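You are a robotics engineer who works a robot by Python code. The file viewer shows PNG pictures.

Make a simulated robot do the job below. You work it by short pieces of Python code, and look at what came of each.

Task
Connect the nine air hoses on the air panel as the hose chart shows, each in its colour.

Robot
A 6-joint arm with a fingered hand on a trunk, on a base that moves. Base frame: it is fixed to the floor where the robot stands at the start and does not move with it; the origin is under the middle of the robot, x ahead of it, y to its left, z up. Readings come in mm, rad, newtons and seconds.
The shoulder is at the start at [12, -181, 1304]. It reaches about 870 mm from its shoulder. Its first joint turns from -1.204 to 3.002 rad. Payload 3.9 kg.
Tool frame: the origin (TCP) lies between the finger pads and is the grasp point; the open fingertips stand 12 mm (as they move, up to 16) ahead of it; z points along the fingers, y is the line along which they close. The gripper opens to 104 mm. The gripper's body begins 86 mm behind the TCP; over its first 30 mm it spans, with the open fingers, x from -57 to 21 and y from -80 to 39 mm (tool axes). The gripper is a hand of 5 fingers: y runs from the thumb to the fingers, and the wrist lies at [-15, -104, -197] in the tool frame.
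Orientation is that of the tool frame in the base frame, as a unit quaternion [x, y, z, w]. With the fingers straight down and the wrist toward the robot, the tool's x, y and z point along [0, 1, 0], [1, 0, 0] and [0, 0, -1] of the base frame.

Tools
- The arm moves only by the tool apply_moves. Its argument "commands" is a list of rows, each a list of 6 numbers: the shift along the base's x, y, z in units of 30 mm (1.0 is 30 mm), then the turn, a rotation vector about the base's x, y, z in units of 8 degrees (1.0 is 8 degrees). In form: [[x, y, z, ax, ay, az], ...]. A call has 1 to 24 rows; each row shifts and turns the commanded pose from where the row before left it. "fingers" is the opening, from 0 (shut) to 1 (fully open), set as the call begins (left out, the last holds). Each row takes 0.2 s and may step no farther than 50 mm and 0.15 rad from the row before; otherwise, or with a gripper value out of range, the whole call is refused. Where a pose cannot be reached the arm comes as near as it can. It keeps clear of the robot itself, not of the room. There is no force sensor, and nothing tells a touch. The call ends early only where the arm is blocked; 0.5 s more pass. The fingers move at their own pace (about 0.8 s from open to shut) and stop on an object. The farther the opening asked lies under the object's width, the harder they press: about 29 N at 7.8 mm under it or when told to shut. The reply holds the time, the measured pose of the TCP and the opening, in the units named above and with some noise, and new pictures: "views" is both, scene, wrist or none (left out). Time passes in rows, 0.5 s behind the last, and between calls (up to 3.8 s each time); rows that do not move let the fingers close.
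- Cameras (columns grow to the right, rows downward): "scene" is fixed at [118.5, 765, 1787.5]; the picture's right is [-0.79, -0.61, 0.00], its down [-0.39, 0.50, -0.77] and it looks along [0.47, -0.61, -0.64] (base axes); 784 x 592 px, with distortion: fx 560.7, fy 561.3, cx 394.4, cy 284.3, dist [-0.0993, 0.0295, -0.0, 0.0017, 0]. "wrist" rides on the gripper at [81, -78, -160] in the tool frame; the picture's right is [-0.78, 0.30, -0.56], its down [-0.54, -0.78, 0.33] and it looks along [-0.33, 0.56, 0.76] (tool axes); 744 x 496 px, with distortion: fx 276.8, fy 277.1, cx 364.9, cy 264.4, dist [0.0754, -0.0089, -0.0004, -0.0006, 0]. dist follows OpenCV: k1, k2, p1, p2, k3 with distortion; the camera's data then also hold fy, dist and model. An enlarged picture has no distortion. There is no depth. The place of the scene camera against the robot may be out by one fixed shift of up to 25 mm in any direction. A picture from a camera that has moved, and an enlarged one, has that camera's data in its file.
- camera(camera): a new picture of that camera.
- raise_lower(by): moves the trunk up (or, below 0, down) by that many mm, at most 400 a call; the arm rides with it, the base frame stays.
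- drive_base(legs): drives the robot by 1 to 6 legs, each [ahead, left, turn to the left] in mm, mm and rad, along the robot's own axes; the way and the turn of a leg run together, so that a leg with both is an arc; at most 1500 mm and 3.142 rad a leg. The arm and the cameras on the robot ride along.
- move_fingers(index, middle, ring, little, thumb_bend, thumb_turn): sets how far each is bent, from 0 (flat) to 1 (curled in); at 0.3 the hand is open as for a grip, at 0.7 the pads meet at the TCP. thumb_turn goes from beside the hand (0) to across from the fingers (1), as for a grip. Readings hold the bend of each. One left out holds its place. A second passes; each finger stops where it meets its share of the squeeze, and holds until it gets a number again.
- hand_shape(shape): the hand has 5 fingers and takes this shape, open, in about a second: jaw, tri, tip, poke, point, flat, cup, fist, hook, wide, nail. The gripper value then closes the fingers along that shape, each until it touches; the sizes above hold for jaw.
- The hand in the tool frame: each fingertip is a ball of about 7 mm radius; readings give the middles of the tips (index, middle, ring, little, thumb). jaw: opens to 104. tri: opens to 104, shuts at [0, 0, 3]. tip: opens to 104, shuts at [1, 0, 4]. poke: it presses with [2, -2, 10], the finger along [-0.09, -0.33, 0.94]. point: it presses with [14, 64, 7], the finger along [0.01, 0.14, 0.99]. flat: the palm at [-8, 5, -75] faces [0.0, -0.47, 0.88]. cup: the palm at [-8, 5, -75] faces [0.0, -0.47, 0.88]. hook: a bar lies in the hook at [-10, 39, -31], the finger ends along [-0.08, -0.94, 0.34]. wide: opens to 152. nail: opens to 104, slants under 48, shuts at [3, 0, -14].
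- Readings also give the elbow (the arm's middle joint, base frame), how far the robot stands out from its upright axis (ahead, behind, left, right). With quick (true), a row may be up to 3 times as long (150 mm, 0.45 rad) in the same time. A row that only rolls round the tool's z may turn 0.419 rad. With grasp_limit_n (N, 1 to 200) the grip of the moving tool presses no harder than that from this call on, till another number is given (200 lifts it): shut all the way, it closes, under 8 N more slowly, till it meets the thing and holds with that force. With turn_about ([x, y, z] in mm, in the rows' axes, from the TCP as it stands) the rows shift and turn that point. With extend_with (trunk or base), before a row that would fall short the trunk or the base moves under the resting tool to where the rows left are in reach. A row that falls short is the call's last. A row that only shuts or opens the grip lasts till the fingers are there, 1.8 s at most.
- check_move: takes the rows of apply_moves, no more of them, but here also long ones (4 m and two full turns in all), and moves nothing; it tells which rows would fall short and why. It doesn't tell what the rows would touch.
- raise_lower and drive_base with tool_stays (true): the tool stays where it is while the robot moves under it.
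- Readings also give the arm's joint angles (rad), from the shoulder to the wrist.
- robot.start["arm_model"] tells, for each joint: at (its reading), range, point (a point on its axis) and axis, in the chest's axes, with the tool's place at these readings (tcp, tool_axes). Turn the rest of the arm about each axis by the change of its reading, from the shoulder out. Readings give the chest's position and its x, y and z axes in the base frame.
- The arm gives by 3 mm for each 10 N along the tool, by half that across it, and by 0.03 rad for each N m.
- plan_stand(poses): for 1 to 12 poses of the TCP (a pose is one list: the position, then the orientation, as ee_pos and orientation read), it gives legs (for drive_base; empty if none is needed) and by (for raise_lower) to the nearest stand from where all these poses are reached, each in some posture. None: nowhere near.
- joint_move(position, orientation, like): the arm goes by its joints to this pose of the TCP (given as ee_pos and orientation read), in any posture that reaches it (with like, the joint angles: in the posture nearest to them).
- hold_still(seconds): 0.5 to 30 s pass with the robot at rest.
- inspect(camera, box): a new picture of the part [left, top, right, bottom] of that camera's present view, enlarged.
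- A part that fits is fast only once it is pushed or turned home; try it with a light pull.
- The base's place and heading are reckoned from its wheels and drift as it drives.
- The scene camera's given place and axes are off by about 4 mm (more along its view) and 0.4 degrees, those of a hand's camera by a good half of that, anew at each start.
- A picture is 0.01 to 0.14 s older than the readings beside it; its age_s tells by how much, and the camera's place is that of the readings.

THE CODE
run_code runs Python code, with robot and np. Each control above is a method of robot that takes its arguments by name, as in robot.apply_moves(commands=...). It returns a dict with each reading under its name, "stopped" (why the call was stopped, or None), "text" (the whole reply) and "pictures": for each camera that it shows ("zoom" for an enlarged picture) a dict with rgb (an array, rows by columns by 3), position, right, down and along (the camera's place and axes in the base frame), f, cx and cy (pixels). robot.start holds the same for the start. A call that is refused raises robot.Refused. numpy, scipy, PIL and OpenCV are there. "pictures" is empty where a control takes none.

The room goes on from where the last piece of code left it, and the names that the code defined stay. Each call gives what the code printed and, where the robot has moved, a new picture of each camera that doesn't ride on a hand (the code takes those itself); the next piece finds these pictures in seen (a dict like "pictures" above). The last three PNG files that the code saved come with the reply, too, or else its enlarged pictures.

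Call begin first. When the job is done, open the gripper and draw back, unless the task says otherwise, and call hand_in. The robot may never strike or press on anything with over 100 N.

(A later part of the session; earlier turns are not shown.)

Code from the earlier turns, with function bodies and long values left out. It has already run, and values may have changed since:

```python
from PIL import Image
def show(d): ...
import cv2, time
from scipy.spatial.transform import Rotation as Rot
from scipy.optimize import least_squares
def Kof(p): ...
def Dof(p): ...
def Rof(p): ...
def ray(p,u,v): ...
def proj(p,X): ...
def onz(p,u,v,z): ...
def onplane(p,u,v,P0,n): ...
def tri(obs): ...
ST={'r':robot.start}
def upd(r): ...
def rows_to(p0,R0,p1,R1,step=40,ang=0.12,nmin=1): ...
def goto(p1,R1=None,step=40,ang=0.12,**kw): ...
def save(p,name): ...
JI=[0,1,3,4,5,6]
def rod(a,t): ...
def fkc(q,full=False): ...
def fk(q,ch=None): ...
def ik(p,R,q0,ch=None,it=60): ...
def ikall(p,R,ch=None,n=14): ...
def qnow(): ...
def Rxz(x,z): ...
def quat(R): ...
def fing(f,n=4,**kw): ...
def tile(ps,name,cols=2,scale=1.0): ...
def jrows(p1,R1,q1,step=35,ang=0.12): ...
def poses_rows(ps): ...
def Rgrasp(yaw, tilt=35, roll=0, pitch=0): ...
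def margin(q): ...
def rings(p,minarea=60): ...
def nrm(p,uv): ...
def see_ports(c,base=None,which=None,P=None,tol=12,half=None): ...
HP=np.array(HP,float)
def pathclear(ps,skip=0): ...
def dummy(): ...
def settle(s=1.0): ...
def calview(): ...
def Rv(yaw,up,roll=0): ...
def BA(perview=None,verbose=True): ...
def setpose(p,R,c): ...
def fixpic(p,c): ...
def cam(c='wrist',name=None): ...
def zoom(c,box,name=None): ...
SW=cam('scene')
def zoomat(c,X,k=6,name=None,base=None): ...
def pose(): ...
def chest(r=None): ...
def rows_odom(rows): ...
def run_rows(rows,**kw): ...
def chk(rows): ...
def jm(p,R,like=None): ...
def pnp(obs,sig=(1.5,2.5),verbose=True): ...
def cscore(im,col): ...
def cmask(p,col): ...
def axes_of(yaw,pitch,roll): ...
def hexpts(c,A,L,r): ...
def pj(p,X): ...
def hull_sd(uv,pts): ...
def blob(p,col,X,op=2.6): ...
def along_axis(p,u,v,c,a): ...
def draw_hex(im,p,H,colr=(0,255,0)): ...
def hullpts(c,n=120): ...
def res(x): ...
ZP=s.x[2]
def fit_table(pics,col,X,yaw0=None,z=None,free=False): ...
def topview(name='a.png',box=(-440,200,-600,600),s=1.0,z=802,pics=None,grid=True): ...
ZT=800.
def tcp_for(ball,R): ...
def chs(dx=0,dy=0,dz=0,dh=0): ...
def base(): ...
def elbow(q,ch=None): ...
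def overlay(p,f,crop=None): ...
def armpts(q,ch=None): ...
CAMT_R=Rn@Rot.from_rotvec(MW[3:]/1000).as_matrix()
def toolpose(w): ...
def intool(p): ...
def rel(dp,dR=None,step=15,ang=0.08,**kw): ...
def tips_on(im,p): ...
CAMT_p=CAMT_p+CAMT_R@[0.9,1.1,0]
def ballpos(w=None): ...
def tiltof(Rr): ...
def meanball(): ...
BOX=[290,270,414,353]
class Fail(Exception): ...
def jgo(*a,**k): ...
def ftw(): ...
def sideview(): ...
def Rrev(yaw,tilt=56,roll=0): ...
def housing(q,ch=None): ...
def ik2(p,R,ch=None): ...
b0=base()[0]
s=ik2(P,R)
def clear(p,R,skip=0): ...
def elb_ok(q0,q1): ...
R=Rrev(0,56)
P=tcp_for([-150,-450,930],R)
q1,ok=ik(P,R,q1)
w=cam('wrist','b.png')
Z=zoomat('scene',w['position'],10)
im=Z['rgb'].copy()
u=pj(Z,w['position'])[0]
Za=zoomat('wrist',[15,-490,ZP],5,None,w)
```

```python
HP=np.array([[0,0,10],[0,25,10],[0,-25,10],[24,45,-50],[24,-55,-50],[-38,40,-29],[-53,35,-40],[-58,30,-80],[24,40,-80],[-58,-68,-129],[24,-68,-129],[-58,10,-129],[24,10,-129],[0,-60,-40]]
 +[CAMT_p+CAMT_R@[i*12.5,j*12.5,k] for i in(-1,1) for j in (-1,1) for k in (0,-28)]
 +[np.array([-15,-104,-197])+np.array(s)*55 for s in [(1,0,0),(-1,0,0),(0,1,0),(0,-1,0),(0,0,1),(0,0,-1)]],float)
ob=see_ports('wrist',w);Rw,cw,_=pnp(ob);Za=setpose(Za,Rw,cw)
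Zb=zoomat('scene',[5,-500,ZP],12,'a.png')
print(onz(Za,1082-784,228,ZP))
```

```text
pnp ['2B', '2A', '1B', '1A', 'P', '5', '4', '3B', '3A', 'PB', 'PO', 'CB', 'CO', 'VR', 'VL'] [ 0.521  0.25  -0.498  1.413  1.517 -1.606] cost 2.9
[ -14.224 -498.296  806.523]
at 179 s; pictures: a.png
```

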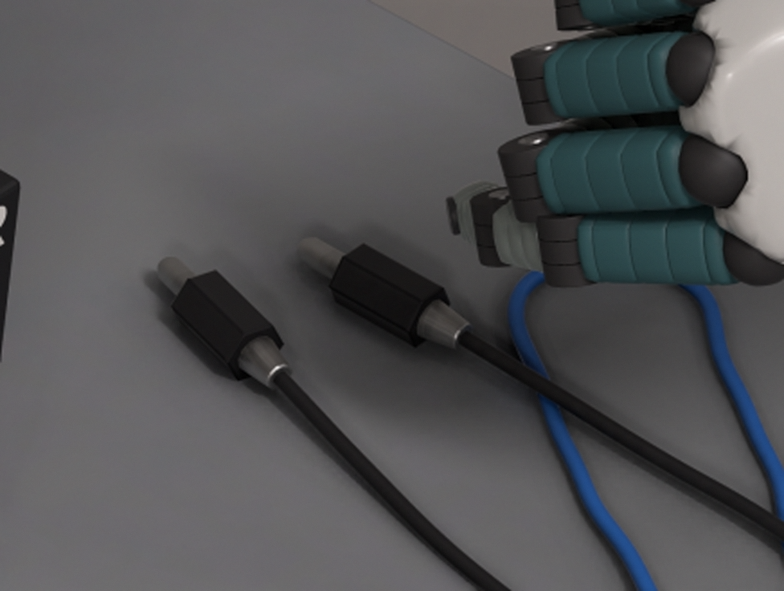

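```python
t2,e=tri([(Za,298,228),(Zb,463,336)]);t1=onz(Zb,303,243,ZP);print(t1,t2,e,np.linalg.norm(t1-t2))
a=(t1-t2)*[1,1,0];a/=np.linalg.norm(a);yaw=np.degrees(np.arctan2(a[1],a[0]));c=(t1*22.3+t2*26)/48.3;print(c,yaw)
R=Rrev(yaw,58)
G=c-1.5*a;G[2]=828
p,Rr=toolpose(cam());r=rel(G-meanball(),R@Rr.T);settle(0.5)
G[2]=812;r=rel(G-meanball(),step=5)
for k in range(5):
    print(*ballpos(),ftw().ravel());r=rel([0,0,-1.2])
print(*ballpos(),ftw().ravel())
Z=[zoom('wrist',BOX),zoomat('scene',c,12)];tile(Z,'a.png')
```

```text
[  32.316 -500.957  806.523] [ -17.021 -499.087  807.847] [0. 0.] 49.38997867961995
[   5.758 -499.95   807.236] -2.1699348100351292
[   4.589 -500.41   812.401] [   4.47  -500.525  813.247] [  0.5  18.7   3.8  -0.4 -20.7   3.1]
[   4.228 -502.99   813.058] [   4.82  -502.697  813.047] [  0.5  18.7   3.8  -0.4 -20.7   3.1]
[   5.203 -501.181  810.313] [   4.655 -502.927  810.447] [  0.5  18.7   3.8  -0.4 -20.7   3.1]
[   5.743 -501.226  809.637] [   3.887 -501.936  808.847] [  0.5  18.7   3.8  -0.4 -20.7   3.1]
[   4.285 -502.47   807.888] [   4.047 -502.923  807.747] [  0.5  18.7   3.8  -0.4 -20.7   3.1]
[   4.982 -503.249  807.728] [   4.465 -501.742  807.35 ] [  0.5  18.7   3.8  -0.4 -20.7   3.1]
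at 186 s; pictures: scene, a.png
```

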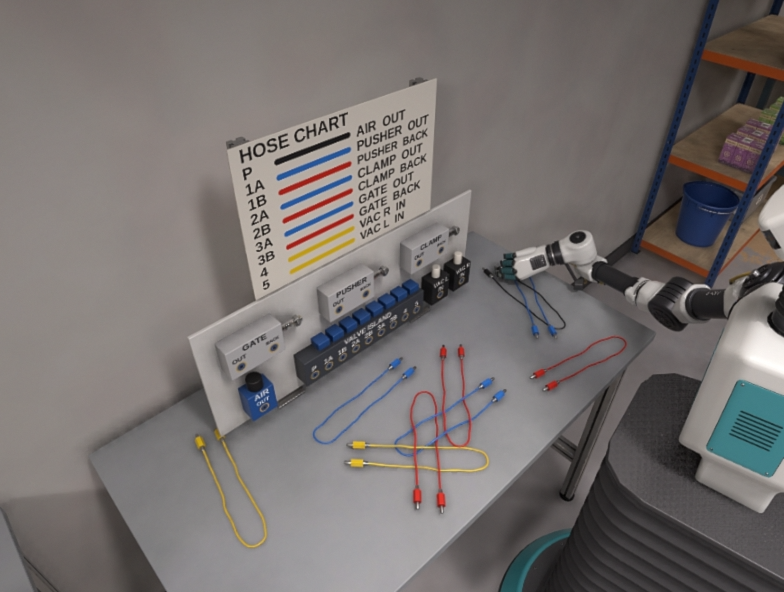

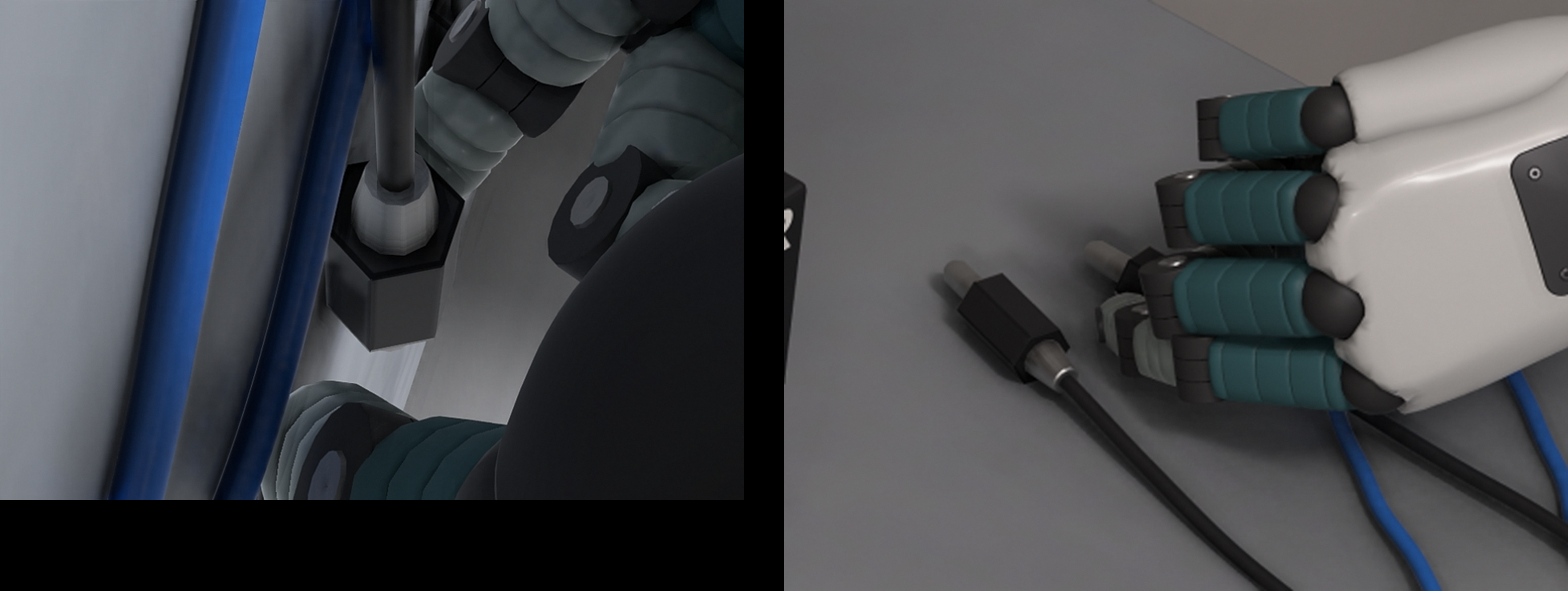

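```python
r=rel([0,1.0,0]);BOX=[290,270,414,353]
Z=[]
r=fing(0,3,grasp_limit_n=5);print(r['width'],ftw().ravel());Z.append(zoom('wrist',BOX))
r=rel([0,0,8],step=4);print(r['width'],ftw().ravel());Z.append(zoom('wrist',BOX))
for F in (10,15,20):
    r=fing(0,3,grasp_limit_n=F);r=settle(1.5);print(F,r['width'],ftw().ravel());Z.append(zoom('wrist',BOX))
r=settle(5);Z.append(zoom('wrist',BOX));print(r['width'],ftw().ravel())
tile(Z,'a.png',3,0.7)
```

```text
10.9 [  1.1  15.    4.2   0.  -12.2   2.8]
11.5 [ -0.3  15.2   4.2   0.  -12.2   2.8]
10 12.1 [ -0.3  15.2   4.2   0.  -12.2   2.8]
15 10.9 [  0.7  13.3   4.    0.  -12.2   2.8]
20 10.7 [  0.7  13.3   4.    0.  -12.2   2.8]
10.7 [  0.7  13.3   4.    0.  -12.2   2.8]
at 200 s; pictures: scene, a.png
```

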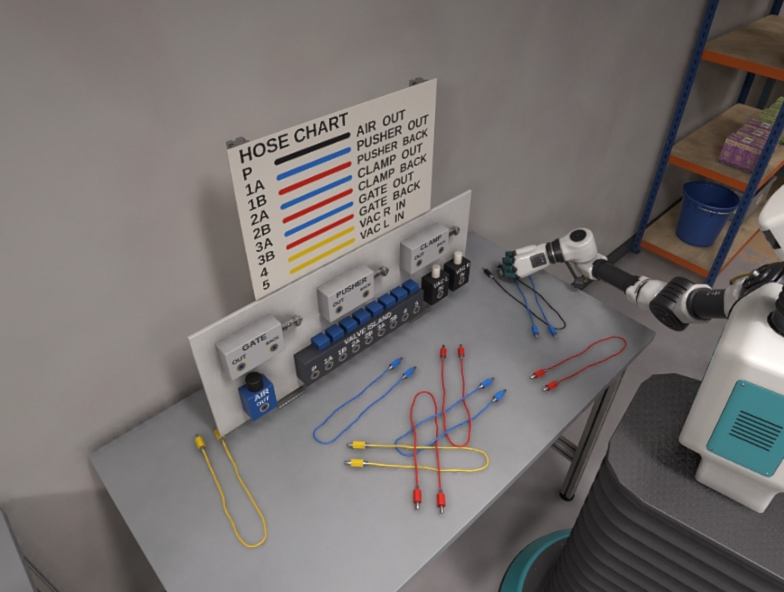

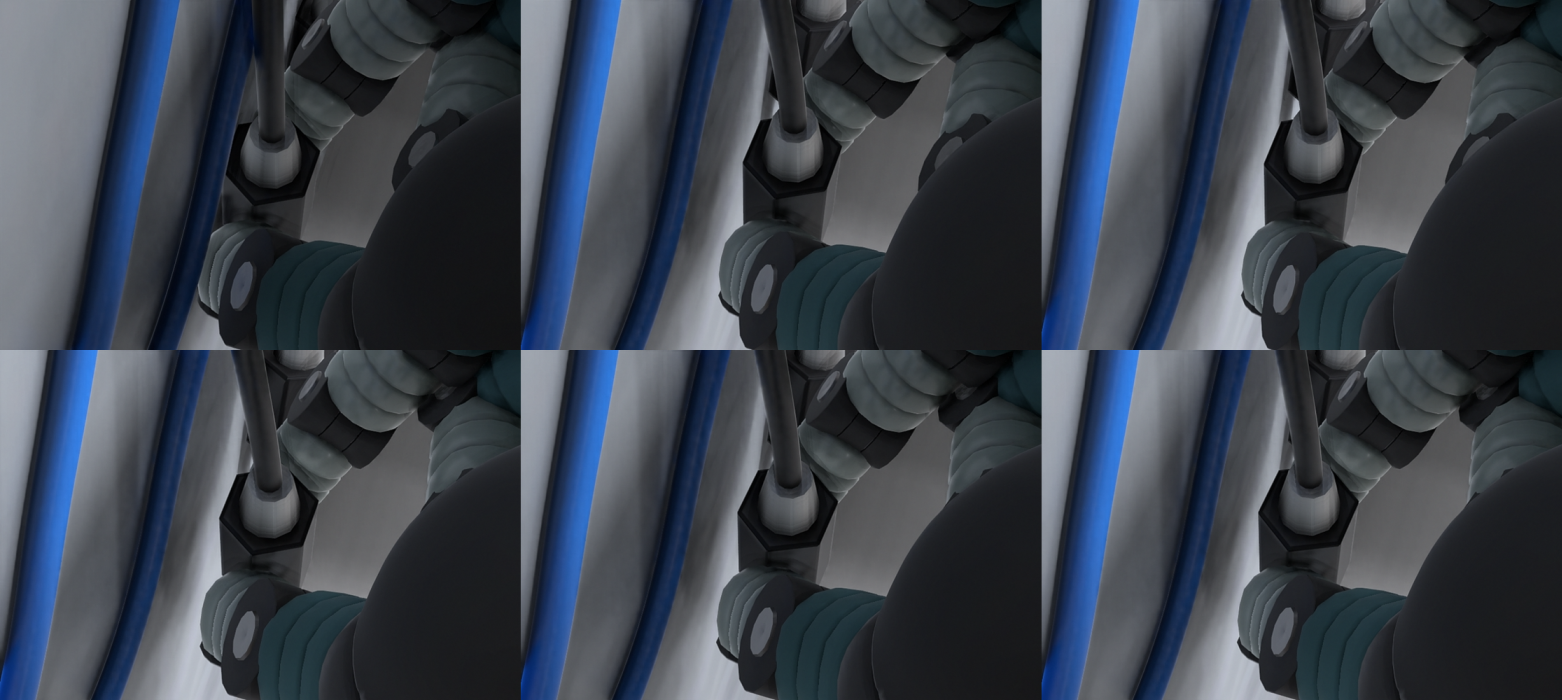

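```python
Z=[zoom('wrist',BOX)]
r=rel([-50,0,70],step=15);print(r['width']);Z.append(zoom('wrist',BOX))
r=rel([-60,30,130],step=20);r=settle(3);print(r['width'],qnow());Z.append(zoom('wrist',BOX))
tile(Z,'a.png',3,0.7)
```

```text
10.6
11.5 [ 0.094  1.258  0.     1.688 -1.223  0.642  1.19 ]
at 207 s; pictures: scene, a.png
```

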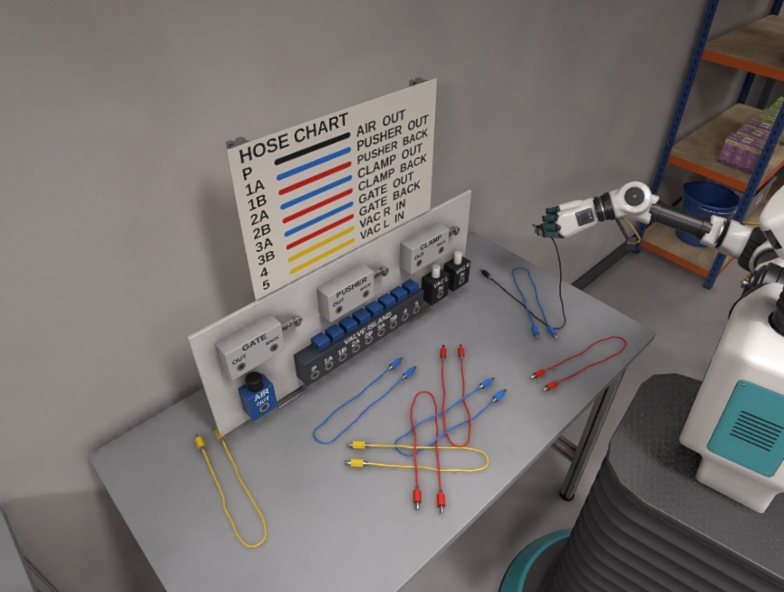

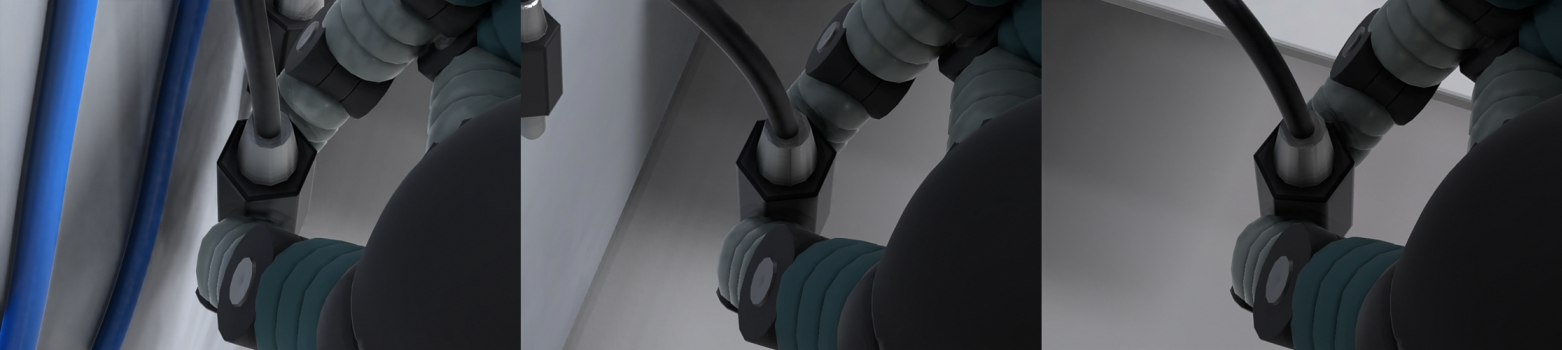

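```python
from scipy.ndimage import map_coordinates
DIM=dict(L=24.,R=7.5,rc0=5.0,rc1=3.3,Lc=10.2,rs=3.5,Ls=14.)
def inside_plug(Q,D,e=0.15):
    x=Q[...,0];r=np.hypot(Q[...,1],Q[...,2]);an=np.arange(6)*np.pi/3+np.pi/6
    hx=(Q[...,1:2]*np.cos(an)+Q[...,2:3]*np.sin(an)).max(-1)
    body=(np.abs(x)<D['L']/2-e)&(hx<D['R']*0.866-e)
    t=(-D['L']/2-x)/D['Lc'];cone=(t>0)&(t<1-e/10)&(r<D['rc0']+(D['rc1']-D['rc0'])*t-e)
    stem=(x>D['L']/2)&(x<D['L']/2+D['Ls']-1)&(r<D['rs']-e)
    hose=(t>=1)&(t<1.8)&(r<2.6)
    return body|cone|stem|hose
def model_edges(cam_l,D):
    # edge samples (point,tangent) in the plug frame, seen from cam_l
    P=[];T=[];L,R=D['L'],D['R'];an=np.arange(7)*np.pi/3;V=np.stack([0*an,R*np.cos(an),R*np.sin(an)],1);ex=np.array([1.,0,0])
    for i in range(6):
        for s in (-1,1):
            for t in np.linspace(.15,.85,7): P.append(V[i]+(V[i+1]-V[i])*t+ex*s*L/2);T.append(V[i+1]-V[i])
        for t in np.linspace(-.44,.44,12): P.append(V[i]+ex*L*t);T.append(ex)
    for x,r,n in ((-L/2,D['rc0'],28),(-L/2-D['Lc'],D['rc1'],28)):
        for a in np.arange(n)*2*np.pi/n: P.append([x,r*np.cos(a),r*np.sin(a)]);T.append([0,-np.sin(a),np.cos(a)])
    a0=np.arctan2(cam_l[2],cam_l[1]);rho=np.hypot(cam_l[1],cam_l[2])
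    for (x0,r0,x1,r1,n) in ((-L/2,D['rc0'],-L/2-D['Lc'],D['rc1'],7),(L/2,D['rs'],L/2+D['Ls']-1.8,D['rs'],9)):
        k=(r1-r0)/(x1-x0);cs=(r0+k*(cam_l[0]-x0))/rho
        if abs(cs)<1:
            for s in (-1,1):
                a=a0+s*np.arccos(cs);A=np.array([x0,r0*np.cos(a),r0*np.sin(a)]);B=np.array([x1,r1*np.cos(a),r1*np.sin(a)])
                for t in np.linspace(.1,.9,n): P.append(A+(B-A)*t);T.append(B-A)
    for x,r in ((L/2+D['Ls'],1.9),):
        for a in np.arange(10)*2*np.pi/10:
            if cam_l[0]>x or np.cos(a-a0)>0.3 and rho>0.8*abs(cam_l[0]): P.append([x,r*np.cos(a),r*np.sin(a)]);T.append([0,-np.sin(a),np.cos(a)])
    P=np.array(P,float);T=np.array(T,float);T/=np.linalg.norm(T,axis=1)[:,None]
    d=cam_l-P;d/=np.linalg.norm(d,axis=1)[:,None]
    vis=~inside_plug(P[:,None]+d[:,None]*np.arange(0.5,50,0.6)[None,:,None],D).any(1)
    return P[vis],T[vis]
def gradimg(p,sig=1.0):
    f=np.sqrt(p['rgb'].astype(np.float32)+4)*12;f=cv2.GaussianBlur(f,(0,0),sig)
    return cv2.Sobel(f,cv2.CV_32F,1,0)/8,cv2.Sobel(f,cv2.CV_32F,0,1)/8
def caps_occ(X,o,caps):
    m=np.zeros(len(X),bool);d=o-X;d/=np.linalg.norm(d,axis=1)[:,None]
    for c,r in caps:
        v=c-X;t=np.maximum((v*d).sum(1),0);m|=np.linalg.norm(v-d*t[:,None],axis=1)<r
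    return m
def edge_fit(pics,c0,A0,caps=(),D=None,prior=(4,0.3),wins=(2.2,1.6,1.0,0.7,0.45,0.35),G=None,cp=None):
    D=D or DIM;G=G or [gradimg(p) for p in pics];c=np.array(c0,float);A=A0.copy();cp=c0 if cp is None else cp
    for win in wins:
        M=[];score=0
        for p,(gx,gy) in zip(pics,G):
            o=np.array(p['position']);P,T=model_edges(A.T@(o-c),D);X=c+P@A.T
            k=~caps_occ(X,o,caps);P,T,X=P[k],T[k],X[k]
            u=pj(p,X);t=pj(p,X+0.1*T@A.T)-u;t/=np.linalg.norm(t,axis=1)[:,None]+1e-9;n=np.stack([-t[:,1],t[:,0]],1)
            s=p['f']/((c-o)@p['along']);wp=max(win*s,1.5);ds=np.linspace(-wp,wp,int(4*wp)+1)
            S=u[:,None]+n[:,None]*ds[None,:,None];co=[S[...,1],S[...,0]];g=0;gt=0
            for ch in range(3):
                a=map_coordinates(gx[...,ch],co,order=1);b=map_coordinates(gy[...,ch],co,order=1)
                g=g+(a*n[:,:1]+b*n[:,1:])**2;gt=gt+(a*t[:,:1]+b*t[:,1:])**2
            g=np.maximum(np.sqrt(g/3)-np.sqrt(gt/3),0)
            j=(g*np.exp(-0.5*(ds/wp)**2*1.5)).argmax(1);gm=g[np.arange(len(j)),j];ok=(j>0)&(j<len(ds)-1)
            wt=np.minimum(gm/4,1)*ok*(gm>0.7);M.append((p,P,u+n*ds[j][:,None],n,wt,s))
            score+=(wt*np.exp(-0.5*(ds[j]/max(0.2*s,0.8))**2)).sum()
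        def res(x):
            Ax=Rot.from_rotvec(x[3:]).as_matrix()@A
            r=[((pj(p,c+x[:3]+P@Ax.T)-q)*n).sum(1)/s*np.sqrt(wt) for p,P,q,n,wt,s in M]
            return np.concatenate(r+[(c+x[:3]-cp)/prior[0]*0.15,(Ax[:,0]-A0[:,0])/prior[1]*0.15])
        x=least_squares(res,np.zeros(6),loss='cauchy',f_scale=max(win*0.25,0.1),max_nfev=12,x_scale=[1,1,1,.1,.1,.1]).x
        c=c+x[:3];A=Rot.from_rotvec(x[3:]).as_matrix()@A
    return c,A,score,sum(len(m[1]) for m in M)
def draw_model(p,c,A,caps=(),im=None):
    im=np.clip((p['rgb']/255.)**0.75*255,0,255).astype(np.uint8) if im is None else im
    o=np.array(p['position']);P,T=model_edges(A.T@(o-c),DIM);X=c+P@A.T;k=~caps_occ(X,o,caps)
    for u in pj(p,X[k]): cv2.circle(im,(int(u[0]*8),int(u[1]*8)),9,(0,255,0),-1,cv2.LINE_AA,3)
    u=pj(p,c+A[:,0]*26)[0];cv2.drawMarker(im,(int(u[0]),int(u[1])),(255,0,255),cv2.MARKER_CROSS,12,1);return im
def thumbcaps():
    t=np.array(ST['r']['fingertips'][4]);t=np.array([0,t[1],2.8])*0.5+np.array([0,-12.3,2.8])*0.5
    return [(t+np.array([0,-9.5,-20])*s,8.3+1.2*s) for s in (0,.33,.66,1)]
def nominalA(tilt=58,roll=0):
    t=np.radians(tilt);a=np.array([-np.cos(t),0,np.sin(t)]);y=np.array([0,1.,0]);return np.stack([a,y,np.cross(a,y)],1)@rod(np.array([1.,0,0]),np.radians(roll))
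def inhand(Z=None,init=None,verbose=True):
    Z=intool(Z or zoom('wrist',BOX));G=[gradimg(Z)];caps=thumbcaps();best=None
    starts=[init] if init else [(np.array([0,0.5,3.3])+nominalA(t)@[1,0,dz],nominalA(t,ro)) for t in (58,50) for ro in (0,15,30,45) for dz in (-1.2,0.5)]
    for c0,A0 in starts:
        f=edge_fit([Z],c0,A0,caps,G=G,wins=(2.0,1.3,0.8,0.5))
        if best is None or f[2]>best[2]: best=f
    c,A,sc,n=edge_fit([Z],best[0],best[1],caps,G=G,wins=(0.6,0.45,0.35,0.3));a=A[:,0]
    if verbose: print('inhand c',c,'tilt %.1f yaw %.1f'%(np.degrees(np.arctan2(a[2],-a[0])),np.degrees(np.arcsin(a[1]))),'tip',c+26*a,'score %.0f/%d'%(sc,n))
    return c,A,draw_model(Z,c,A,caps)
t0=time.time();ims=[]
for z in Z:
    c,A,im=inhand(z);ims.append(im[100:450,230:560])
print(time.time()-t0);tile(ims,'a.png',3,1.4)
```

```text
inhand c [ 5.93  -4.098 -6.745] tilt 58.2 yaw 1.0 tip [-7.784 -3.651 15.34 ] score 92/125
inhand c [ 4.694 -3.168 -4.279] tilt 57.0 yaw 0.6 tip [-9.455 -2.89  17.532] score 94/125
inhand c [ 4.774 -4.526 -4.858] tilt 54.7 yaw -1.8 tip [-10.252  -5.361  16.344] score 89/120
10.345717191696167
at 207 s; pictures: a.png
```

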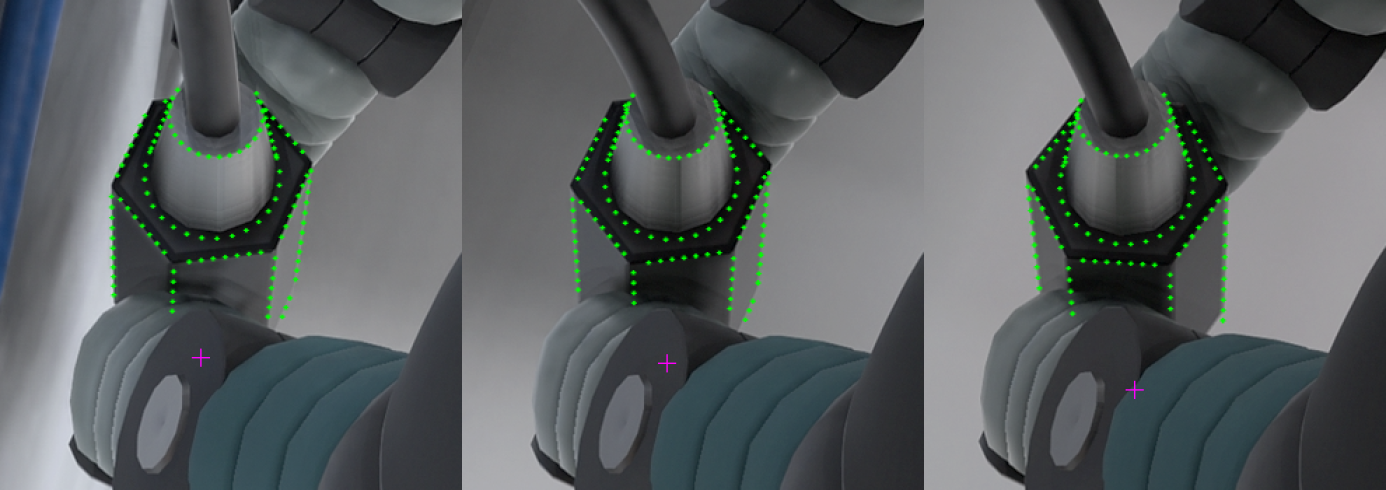

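```python
DIM.update(R=8.08,rc0=4.6,rc1=3.25)
fits=[inhand(z) for z in Z]
Zt=[intool(z) for z in Z];GG=[gradimg(z) for z in Zt];caps=thumbcaps()
for key,vals in dict(rc0=[4.4,4.5,4.6,4.7,4.8],rc1=[3.0,3.15,3.3,3.45,3.6]).items():
    sc=[]
    for v in vals:
        D=dict(DIM);D[key]=v;sc.append(sum(edge_fit([z],f[0],f[1],caps,D,wins=(0.5,0.35,0.3),G=[g])[2] for z,f,g in zip(Zt,fits,GG)))
    print(key,np.round(sc,1));DIM[key]=vals[int(np.argmax(sc))]
fits=[inhand(z,f[:2]) for z,f in zip(Z,fits)]
tile([f[2][100:450,230:560] for f in fits],'a.png',3,1.4)
```

```text
inhand c [1.385 0.84  2.963] tilt 58.2 yaw 0.8 tip [-12.327   1.214  25.05 ] score 93/126
inhand c [ 1.992 -0.015  2.025] tilt 57.9 yaw 0.0 tip [-11.808   0.005  24.061] score 90/124
inhand c [1.326 0.231 3.264] tilt 55.7 yaw 0.2 tip [-13.343   0.335  24.73 ] score 93/120
rc0 [263.6 266.5 275.3 283.5 290. ]
rc1 [281.  280.4 296.3 310.3 307.2]
inhand c [1.387 0.744 2.887] tilt 57.8 yaw 0.2 tip [-12.485   0.847  24.877] score 105/125
inhand c [1.812 0.307 2.425] tilt 57.5 yaw 0.3 tip [-12.168   0.428  24.346] score 102/125
inhand c [1.393 0.021 3.021] tilt 55.2 yaw -0.6 tip [-13.457  -0.268  24.361] score 103/120
at 207 s; pictures: a.png
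```

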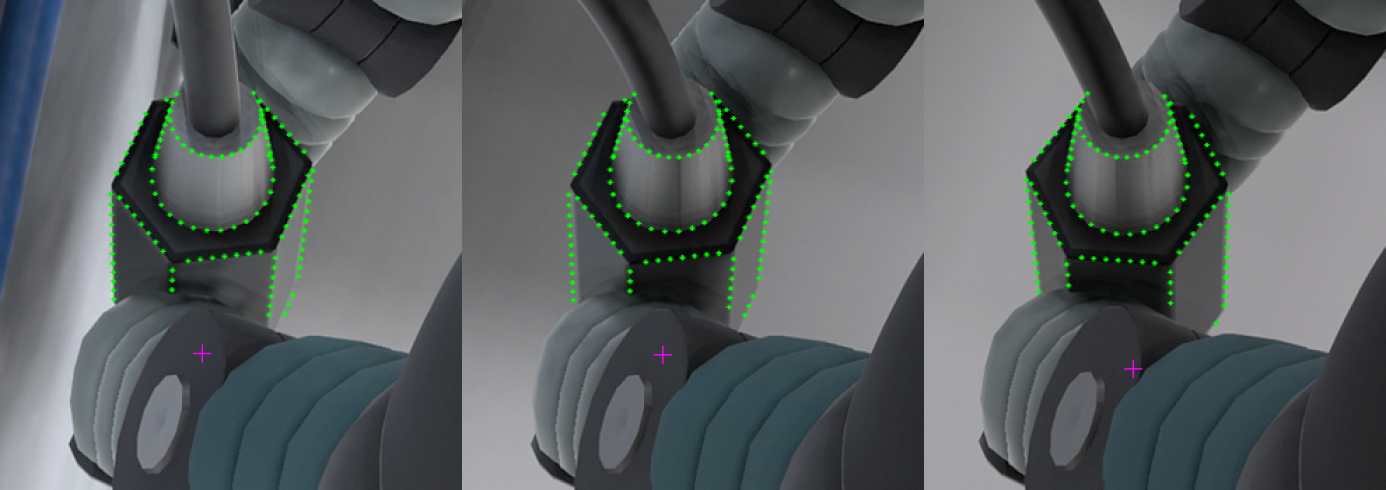

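```python
DIM.update(rc0=4.85,rc1=3.5);RB=8.08
print('leg foot',onz(SW,567,497,0),'base edge',onz(SW,503,580,150),onz(SW,503,580,250))
p,Rr=pose();print(p,base())
for P,pit in [((-130,-380,1020),0),((-150,-330,1100),20),((-150,-330,1200),40),((-150,-330,1350),60),((-150,-330,1400),60)]:
    R=Rrev(0,58+pit);print(P,pit,[(q.round(2),np.round(housing(q)),elbow(q).round()) for q in ik2(P,R)])
dummy()
```

```text
leg foot [-377.474 -552.607    0.   ] base edge [-427.469 -105.51   150.   ] [-443.803  -63.809  250.   ]
[-109.418 -474.169 1017.   ] (array([-696.221, -185.571,    0.   ]), np.float64(9.156558053027643))
(-130, -380, 1020) 0 [(array([ 0.19,  0.94,  0.  ,  2.27,  1.07, -0.93, -1.14]), array([286., 226.]), array([-543., -615., 1001.])), (array([ 0.25,  1.04,  0.  ,  1.87, -1.66,  0.81,  1.55]), array([259., 198.]), array([-534., -632., 1032.]))]
(-150, -330, 1100) 20 [(array([ 0.23,  0.67,  0.  ,  2.47,  0.73, -0.98, -1.22]), array([289., 277.]), array([-537., -551.,  940.])), (array([ 0.25,  1.11,  0.  ,  2.13, -1.96,  0.56,  1.78]), array([307., 239.]), array([-536., -644., 1053.]))]
(-150, -330, 1200) 40 [(array([ 0.31,  0.68,  0.  ,  2.49,  0.64, -0.79, -1.32]), array([310., 285.]), array([-516., -551.,  949.])), (array([ 0.33,  1.25,  0.  ,  2.19, -2.16,  0.32,  1.93]), array([328., 255.]), array([-533., -661., 1098.]))]
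(-150, -330, 1350) 60 [(array([ 0.68,  0.59,  0.  ,  2.41,  0.72, -0.81, -1.53]), array([394., 270.]), array([-430., -511.,  982.])), (array([ 0.69,  0.98,  0.  ,  2.07, -1.9 ,  0.44,  1.38]), array([421., 231.]), array([-464., -610., 1060.]))]
(-150, -330, 1400) 60 [(array([ 0.88,  0.53,  0.  ,  2.36,  0.76, -0.98, -1.53]), array([445., 270.]), array([-388., -489., 1016.])), (array([ 0.9 ,  0.88,  0.  ,  2.01, -1.91,  0.64,  1.38]), array([471., 231.]), array([-425., -584., 1072.]))]
at 207 s; pictures: none, as the robot has not moved
```

```python
R=Rrev(0,58);P=np.array([-110,-400,1030.]);qN=[q for q in ik2(P,R) if q[5]<0][0]
rows,ps=jrows(P,R,qN);print(np.array([p for p,_ in ps]).round()[::3],pathclear(ps),elb_ok(qnow(),qN))
r=jm(P,R,like=qN);print(qnow(),r['width'])
c,A,im=inhand();Image.fromarray(im).save('a.png')
```

```text
[[-109. -474. 1017.]
 [ -91. -449. 1109.]
 [ -71. -477. 1187.]
 [ -54. -514. 1169.]
 [ -63. -480. 1092.]
 [ -98. -417. 1040.]] [211.682  86.937] 2000
Traceback (most recent call last):
  File "code51", line 4, in <module>
    r=jm(P,R,like=qN);print(qnow(),r['width'])
  File "code20", line 54, in jm
    return upd(robot.joint_move(position=[float(a) for a in TT['R'].T@(np.array(p)-TT['t'])],orientation=quat(TT['R'].T@R),**kw))
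               ~~~~~~~~~~~~~~~~^^^^^^^^^^^^^^^^^^^^^^^^^^^^^^^^^^^^^^^^^^^^^^^^^^^^^^^^^^^^^^^^^^^^^^^^^^^^^^^^^^^^^^^^^^^^^^^^^
Refused: it found no way there; nothing moved
at 207 s; pictures: scene
```

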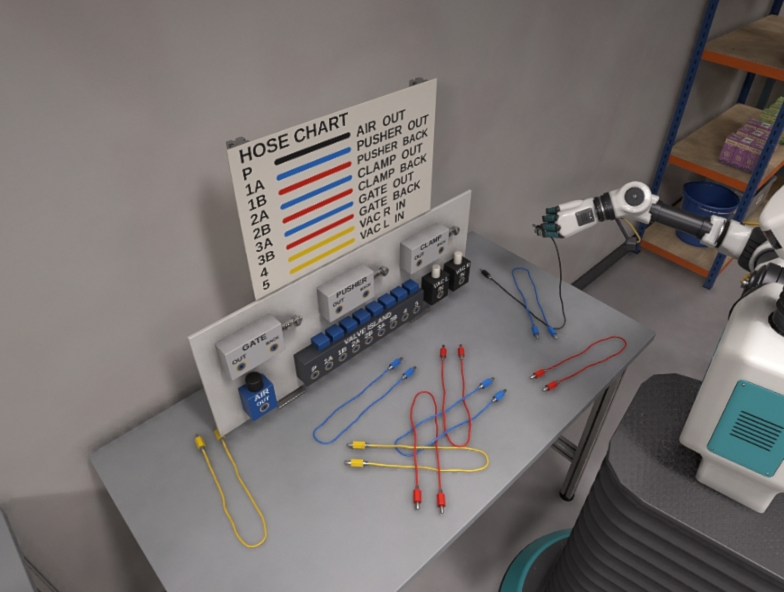

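```python
def simq(ps,q=None):
    q=qnow() if q is None else q;f0=fk(q);off=f0[0]-ps[0][0];Q=[q];ok_=True
    for p,R in ps[1:]:
        q,ok=ik(p+off,R,q,it=30);ok_&=ok;Q.append(q)
    return np.array(Q),ok_
rows,ps=jrows(P,R,qN,step=25,ang=0.08);print(len(rows));Q,ok=simq(ps);print(ok,Q[::3].round(2))
print(chk(rows)[:200])
```

```text
24
False [[ 0.09  1.26  0.    1.69 -1.22  0.64  1.19]
 [ 0.11  1.23  0.    1.73 -1.01  0.5   0.98]
 [ 0.14  1.19  0.    1.79 -0.77  0.33  0.73]
 [ 0.17  1.15  0.    1.84 -0.51  0.13  0.48]
 [ 0.2   1.24  0.    1.74 -1.18  0.01  1.28]
 [ 0.27  1.28  0.    1.74 -1.9   0.29  2.07]
 [ 0.3   1.16  0.    1.75 -1.77  0.54  1.79]
 [ 0.33  1.06  0.    1.77 -1.69  0.75  1.6 ]
 [ 0.34  1.    0.    1.79 -1.65  0.9   1.48]]
would fall short: row 13 (row 13: the arm can't take that pose from this posture; short by 13.0 mm and 0.052 rad; another posture of the arm reaches the last pose; with extend_with the robot looks for
at 207 s; pictures: scene
```

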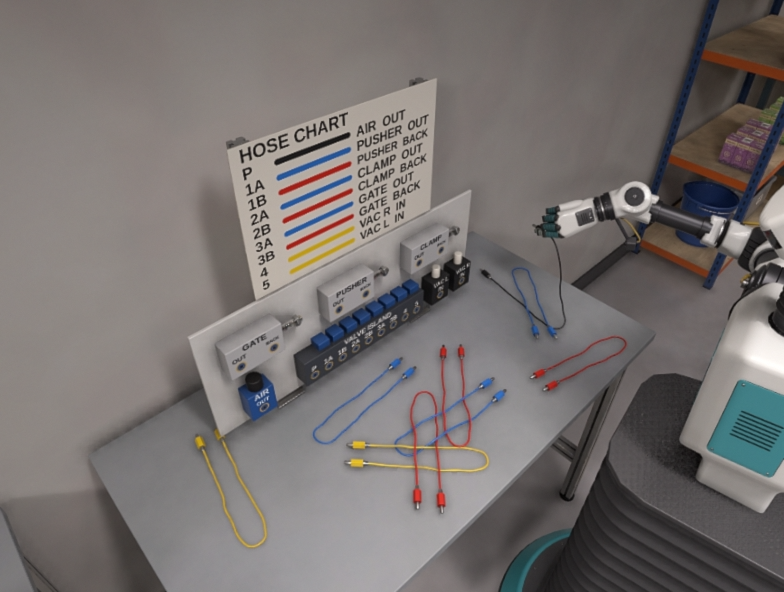

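```python
def line(p0,R0,p1,R1,step=20,ang=0.08):
    d=np.array(p1,float)-p0; rv=Rot.from_matrix(R1@R0.T).as_rotvec()
    n=int(max(1,np.ceil(np.linalg.norm(d)/step),np.ceil(np.linalg.norm(rv)/ang)))
    return [(p0+d*k/n,Rot.from_rotvec(rv*k/n).as_matrix()@R0) for k in range(n+1)]
p,Rr=pose()
ps=line(p,Rr,p+[60,-30,-130],Rr);Q,ok=simq(ps);print(ok,Q.round(2))
for dp in ([0,0,0],[15,-8,-32],[30,-15,-65],[45,-22,-100]): print(dp,[q.round(2) for q in ik2(p+dp,Rr)])
```

```text
True [[ 0.09  1.26  0.    1.69 -1.22  0.64  1.19]
 [ 0.14  1.17  0.    1.64 -1.28  0.7   1.16]
 [ 0.17  1.1   0.    1.59 -1.31  0.74  1.12]
 [ 0.19  1.04  0.    1.53 -1.34  0.77  1.07]
 [ 0.22  0.98  0.    1.48 -1.36  0.8   1.01]
 [ 0.24  0.93  0.    1.42 -1.37  0.82  0.96]
 [ 0.27  0.89  0.    1.35 -1.38  0.84  0.89]
 [ 0.29  0.84  0.    1.29 -1.39  0.86  0.83]
 [ 0.32  0.8   0.    1.22 -1.39  0.87  0.77]]
[0, 0, 0] [array([-0.29,  1.59,  0.  ,  1.79, -0.42,  0.28,  0.6 ]), array([ 0.05,  1.29,  0.  ,  1.68, -1.15,  0.61,  1.13])]
[15, -8, -32] [array([ 0.04,  1.28,  0.  ,  2.  ,  1.51, -0.54, -1.45]), array([ 0.15,  1.12,  0.  ,  1.57, -1.27,  0.73,  1.08])]
[30, -15, -65] [array([ 0.13,  1.09,  0.  ,  1.89,  1.47, -0.69, -1.59]), array([ 0.21,  0.99,  0.  ,  1.46, -1.33,  0.79,  0.98])]
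[45, -22, -100] [array([ 0.2 ,  0.95,  0.  ,  1.77,  1.46, -0.77, -1.73]), array([ 0.26,  0.89,  0.  ,  1.33, -1.36,  0.84,  0.86])]
at 207 s; pictures: none, as the robot has not moved
```

```python
def lgo(P,R=None,minclear=(25,25),step=20,ang=0.08,dry=False,hmin=30,**kw):
    p0,R0=pose();R=R0 if R is None else R;ps=line(p0,R0,P,R,step,ang);Q,ok=simq(ps)
    jump=np.abs(np.diff(Q,axis=0)).max();c=pathclear(ps[1:]);H=np.array([housing(q) for q in Q]).min(0);e=min([x[2] if x[0]>-520 else 2000 for x in map(elbow,Q)])
    bad=(not ok) or jump>0.45 or c[0]<minclear[0] or c[1]<minclear[1] or H[0]<hmin or H[1]<20 or e<875 or Q[:,1].max()>1.35
    rows=poses_rows(ps);t='' if bad else chk(rows)
    if dry or bad or not t.startswith('every row'):
        print('lgo: ok',ok,'jump %.2f'%jump,'clear',c,'housing',H,'elbow',round(e),'q',Q[-1].round(2),t[:250])
        if dry: return
        raise Fail('lgo')
    r=run_rows(rows,**kw)
    if r.get('stopped'): raise Fail('stopped')
    return r
r=lgo([-130,-300,1100],Rrev(0,80));print(qnow())
c,A,im=inhand();tile([im,zoom('scene',[440,180,660,380])],'a.png')
```

```text
[ 0.389  0.775  0.     2.103 -2.108  0.801  1.651]
inhand c [ 0.173 -0.24   2.906] tilt 53.0 yaw 3.5 tip [-15.429   1.367  23.642] score 105/121
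at 210 s; pictures: scene, a.png
```

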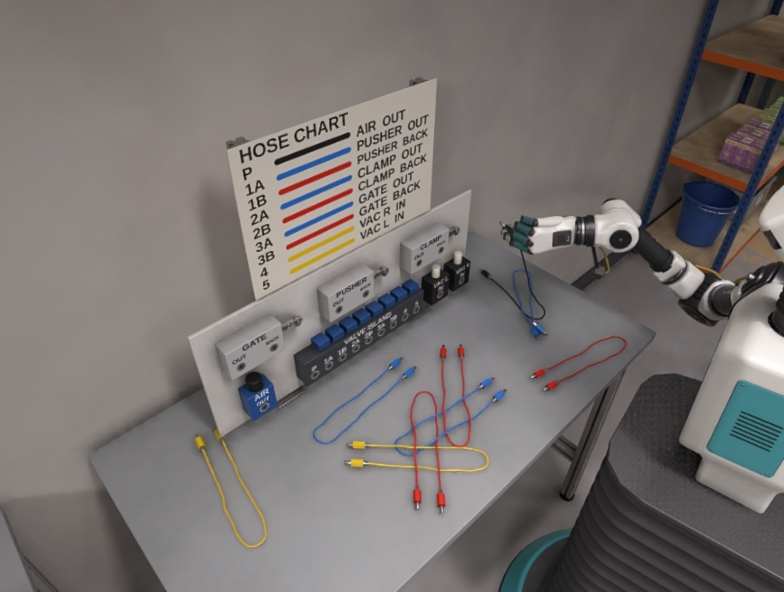

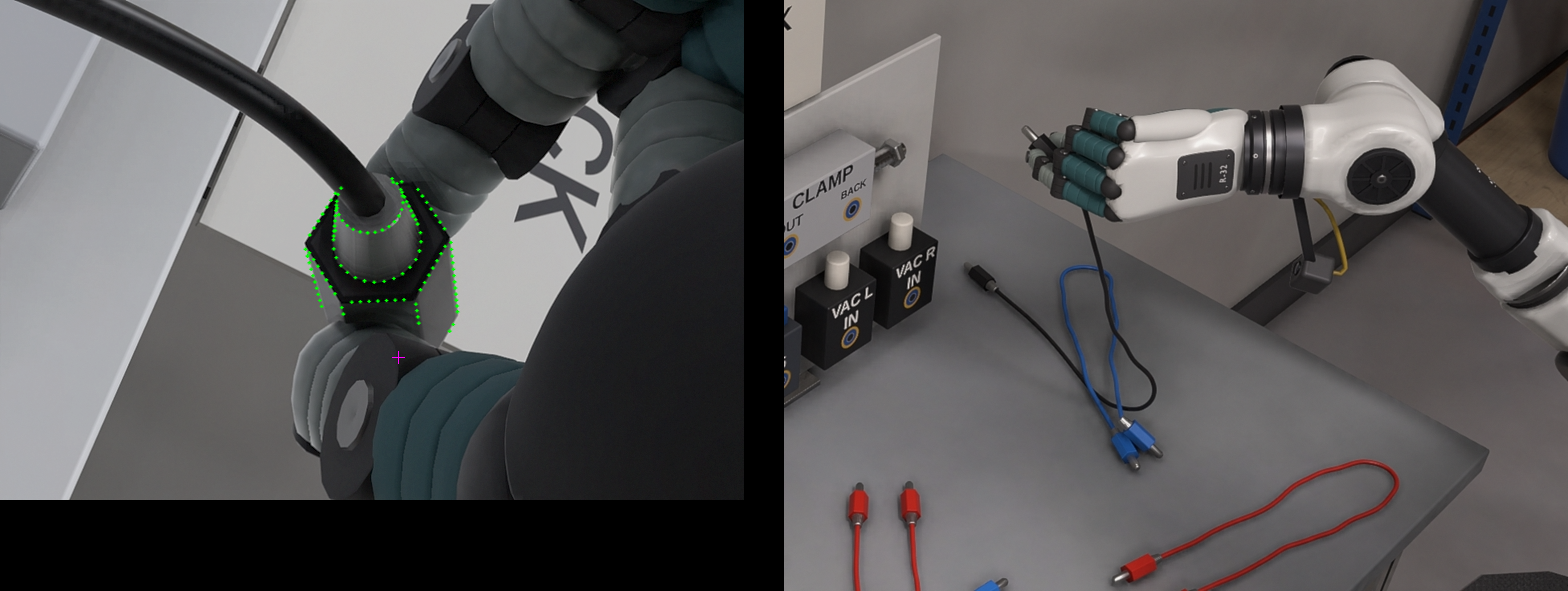

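```python
r=lgo([-190,-280,1220],Rrev(0,115),step=15);print(qnow())
c,A,im=inhand();tile([im,zoom('scene',[440,160,690,400])],'a.png')
```

```text
[ 0.34   0.988  0.     2.398 -2.651  0.389  2.033]
inhand c [0.483 0.512 3.287] tilt 53.4 yaw 2.9 tip [-14.988   1.849  24.14 ] score 109/123
at 215 s; pictures: scene, a.png
```

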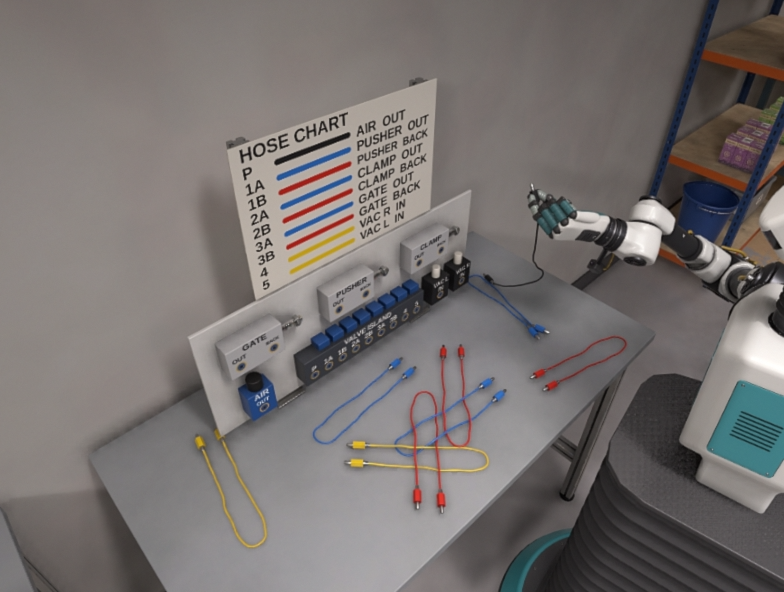

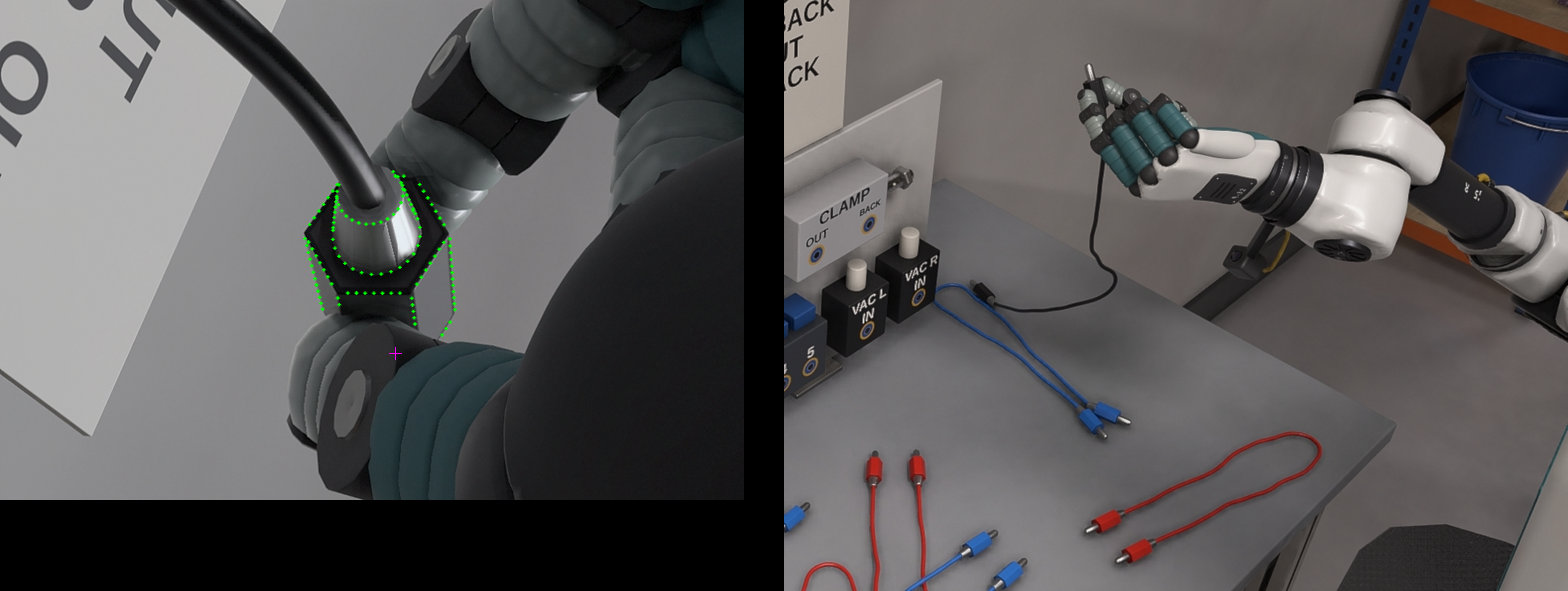

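```python
r=lgo([-150,-320,1400],Rrev(0,115),step=15);print(qnow(),base())
settle(2)
c,A,im=inhand();tile([im,zoom('scene',[420,100,690,400])],'a.png')
```

```text
[ 0.976  0.796  0.     2.032 -2.012  0.787  1.456] (array([-696.221, -185.571,    0.   ]), np.float64(9.156558053027643))
inhand c [0.992 1.106 3.408] tilt 51.7 yaw -1.3 tip [-15.104   0.522  23.818] score 99/119
at 225 s; pictures: scene, a.png
```

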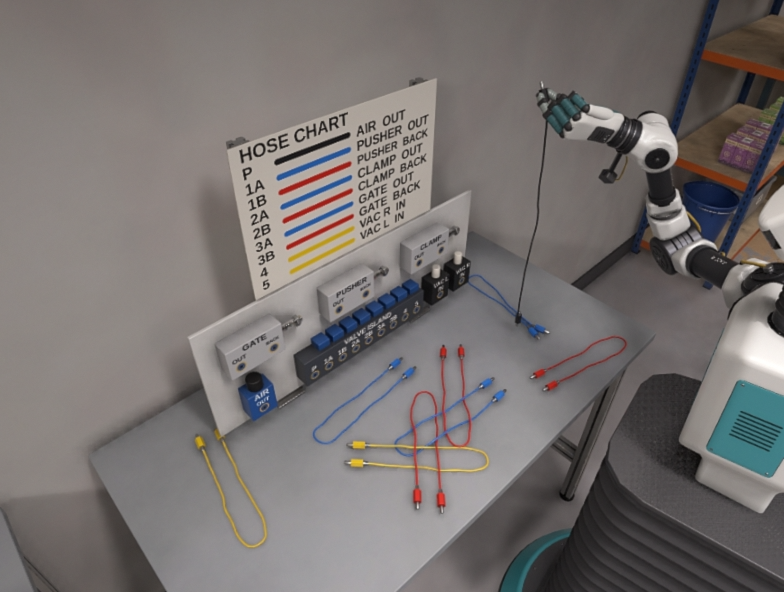

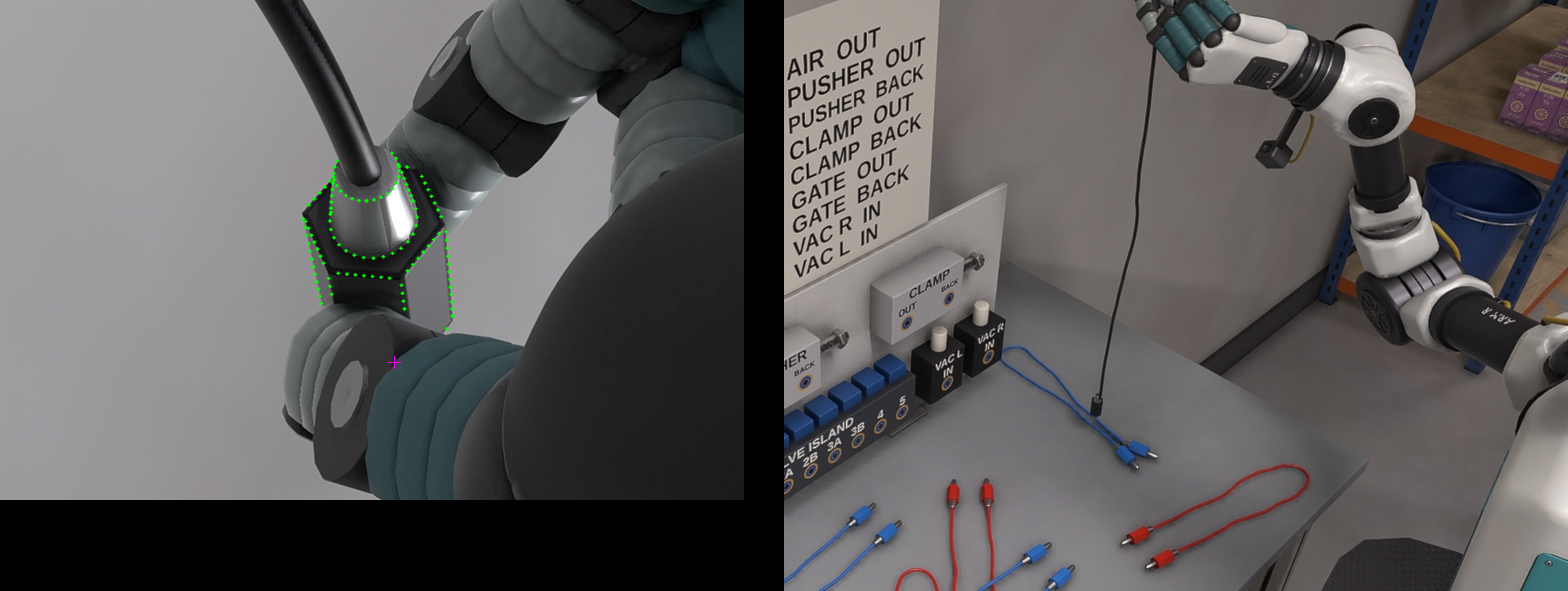

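```python
def drive_to(X,Y,H=0.,**kw):
    b,h=base();legs=[]
    if abs(H-h)>0.8: legs.append([0,0,float(np.radians(H-h))]);h=H
    d=Rot.from_euler('z',-h,degrees=True).as_matrix()@(np.array([X,Y,0])-b)
    if np.linalg.norm(d)>3: legs.append([float(d[0]),float(d[1]),0])
    if not legs: return
    r=upd(robot.drive_base(legs=legs,**kw));print('base',base(),r['stopped']);return r
r=drive_to(-715,200,0)
r=settle(2);print(pose()[0]);c,A,im=inhand()
w=cam('wrist','a.png')
```

```text
base (array([-715.362,  207.795,    0.   ]), np.float64(-0.18265400760477585)) None
[-197.882  -12.058 1399.8  ]
inhand c [1.066 0.406 3.231] tilt 50.4 yaw -1.5 tip [-15.486  -0.296  23.269] score 102/120
at 239 s; pictures: scene, a.png
```

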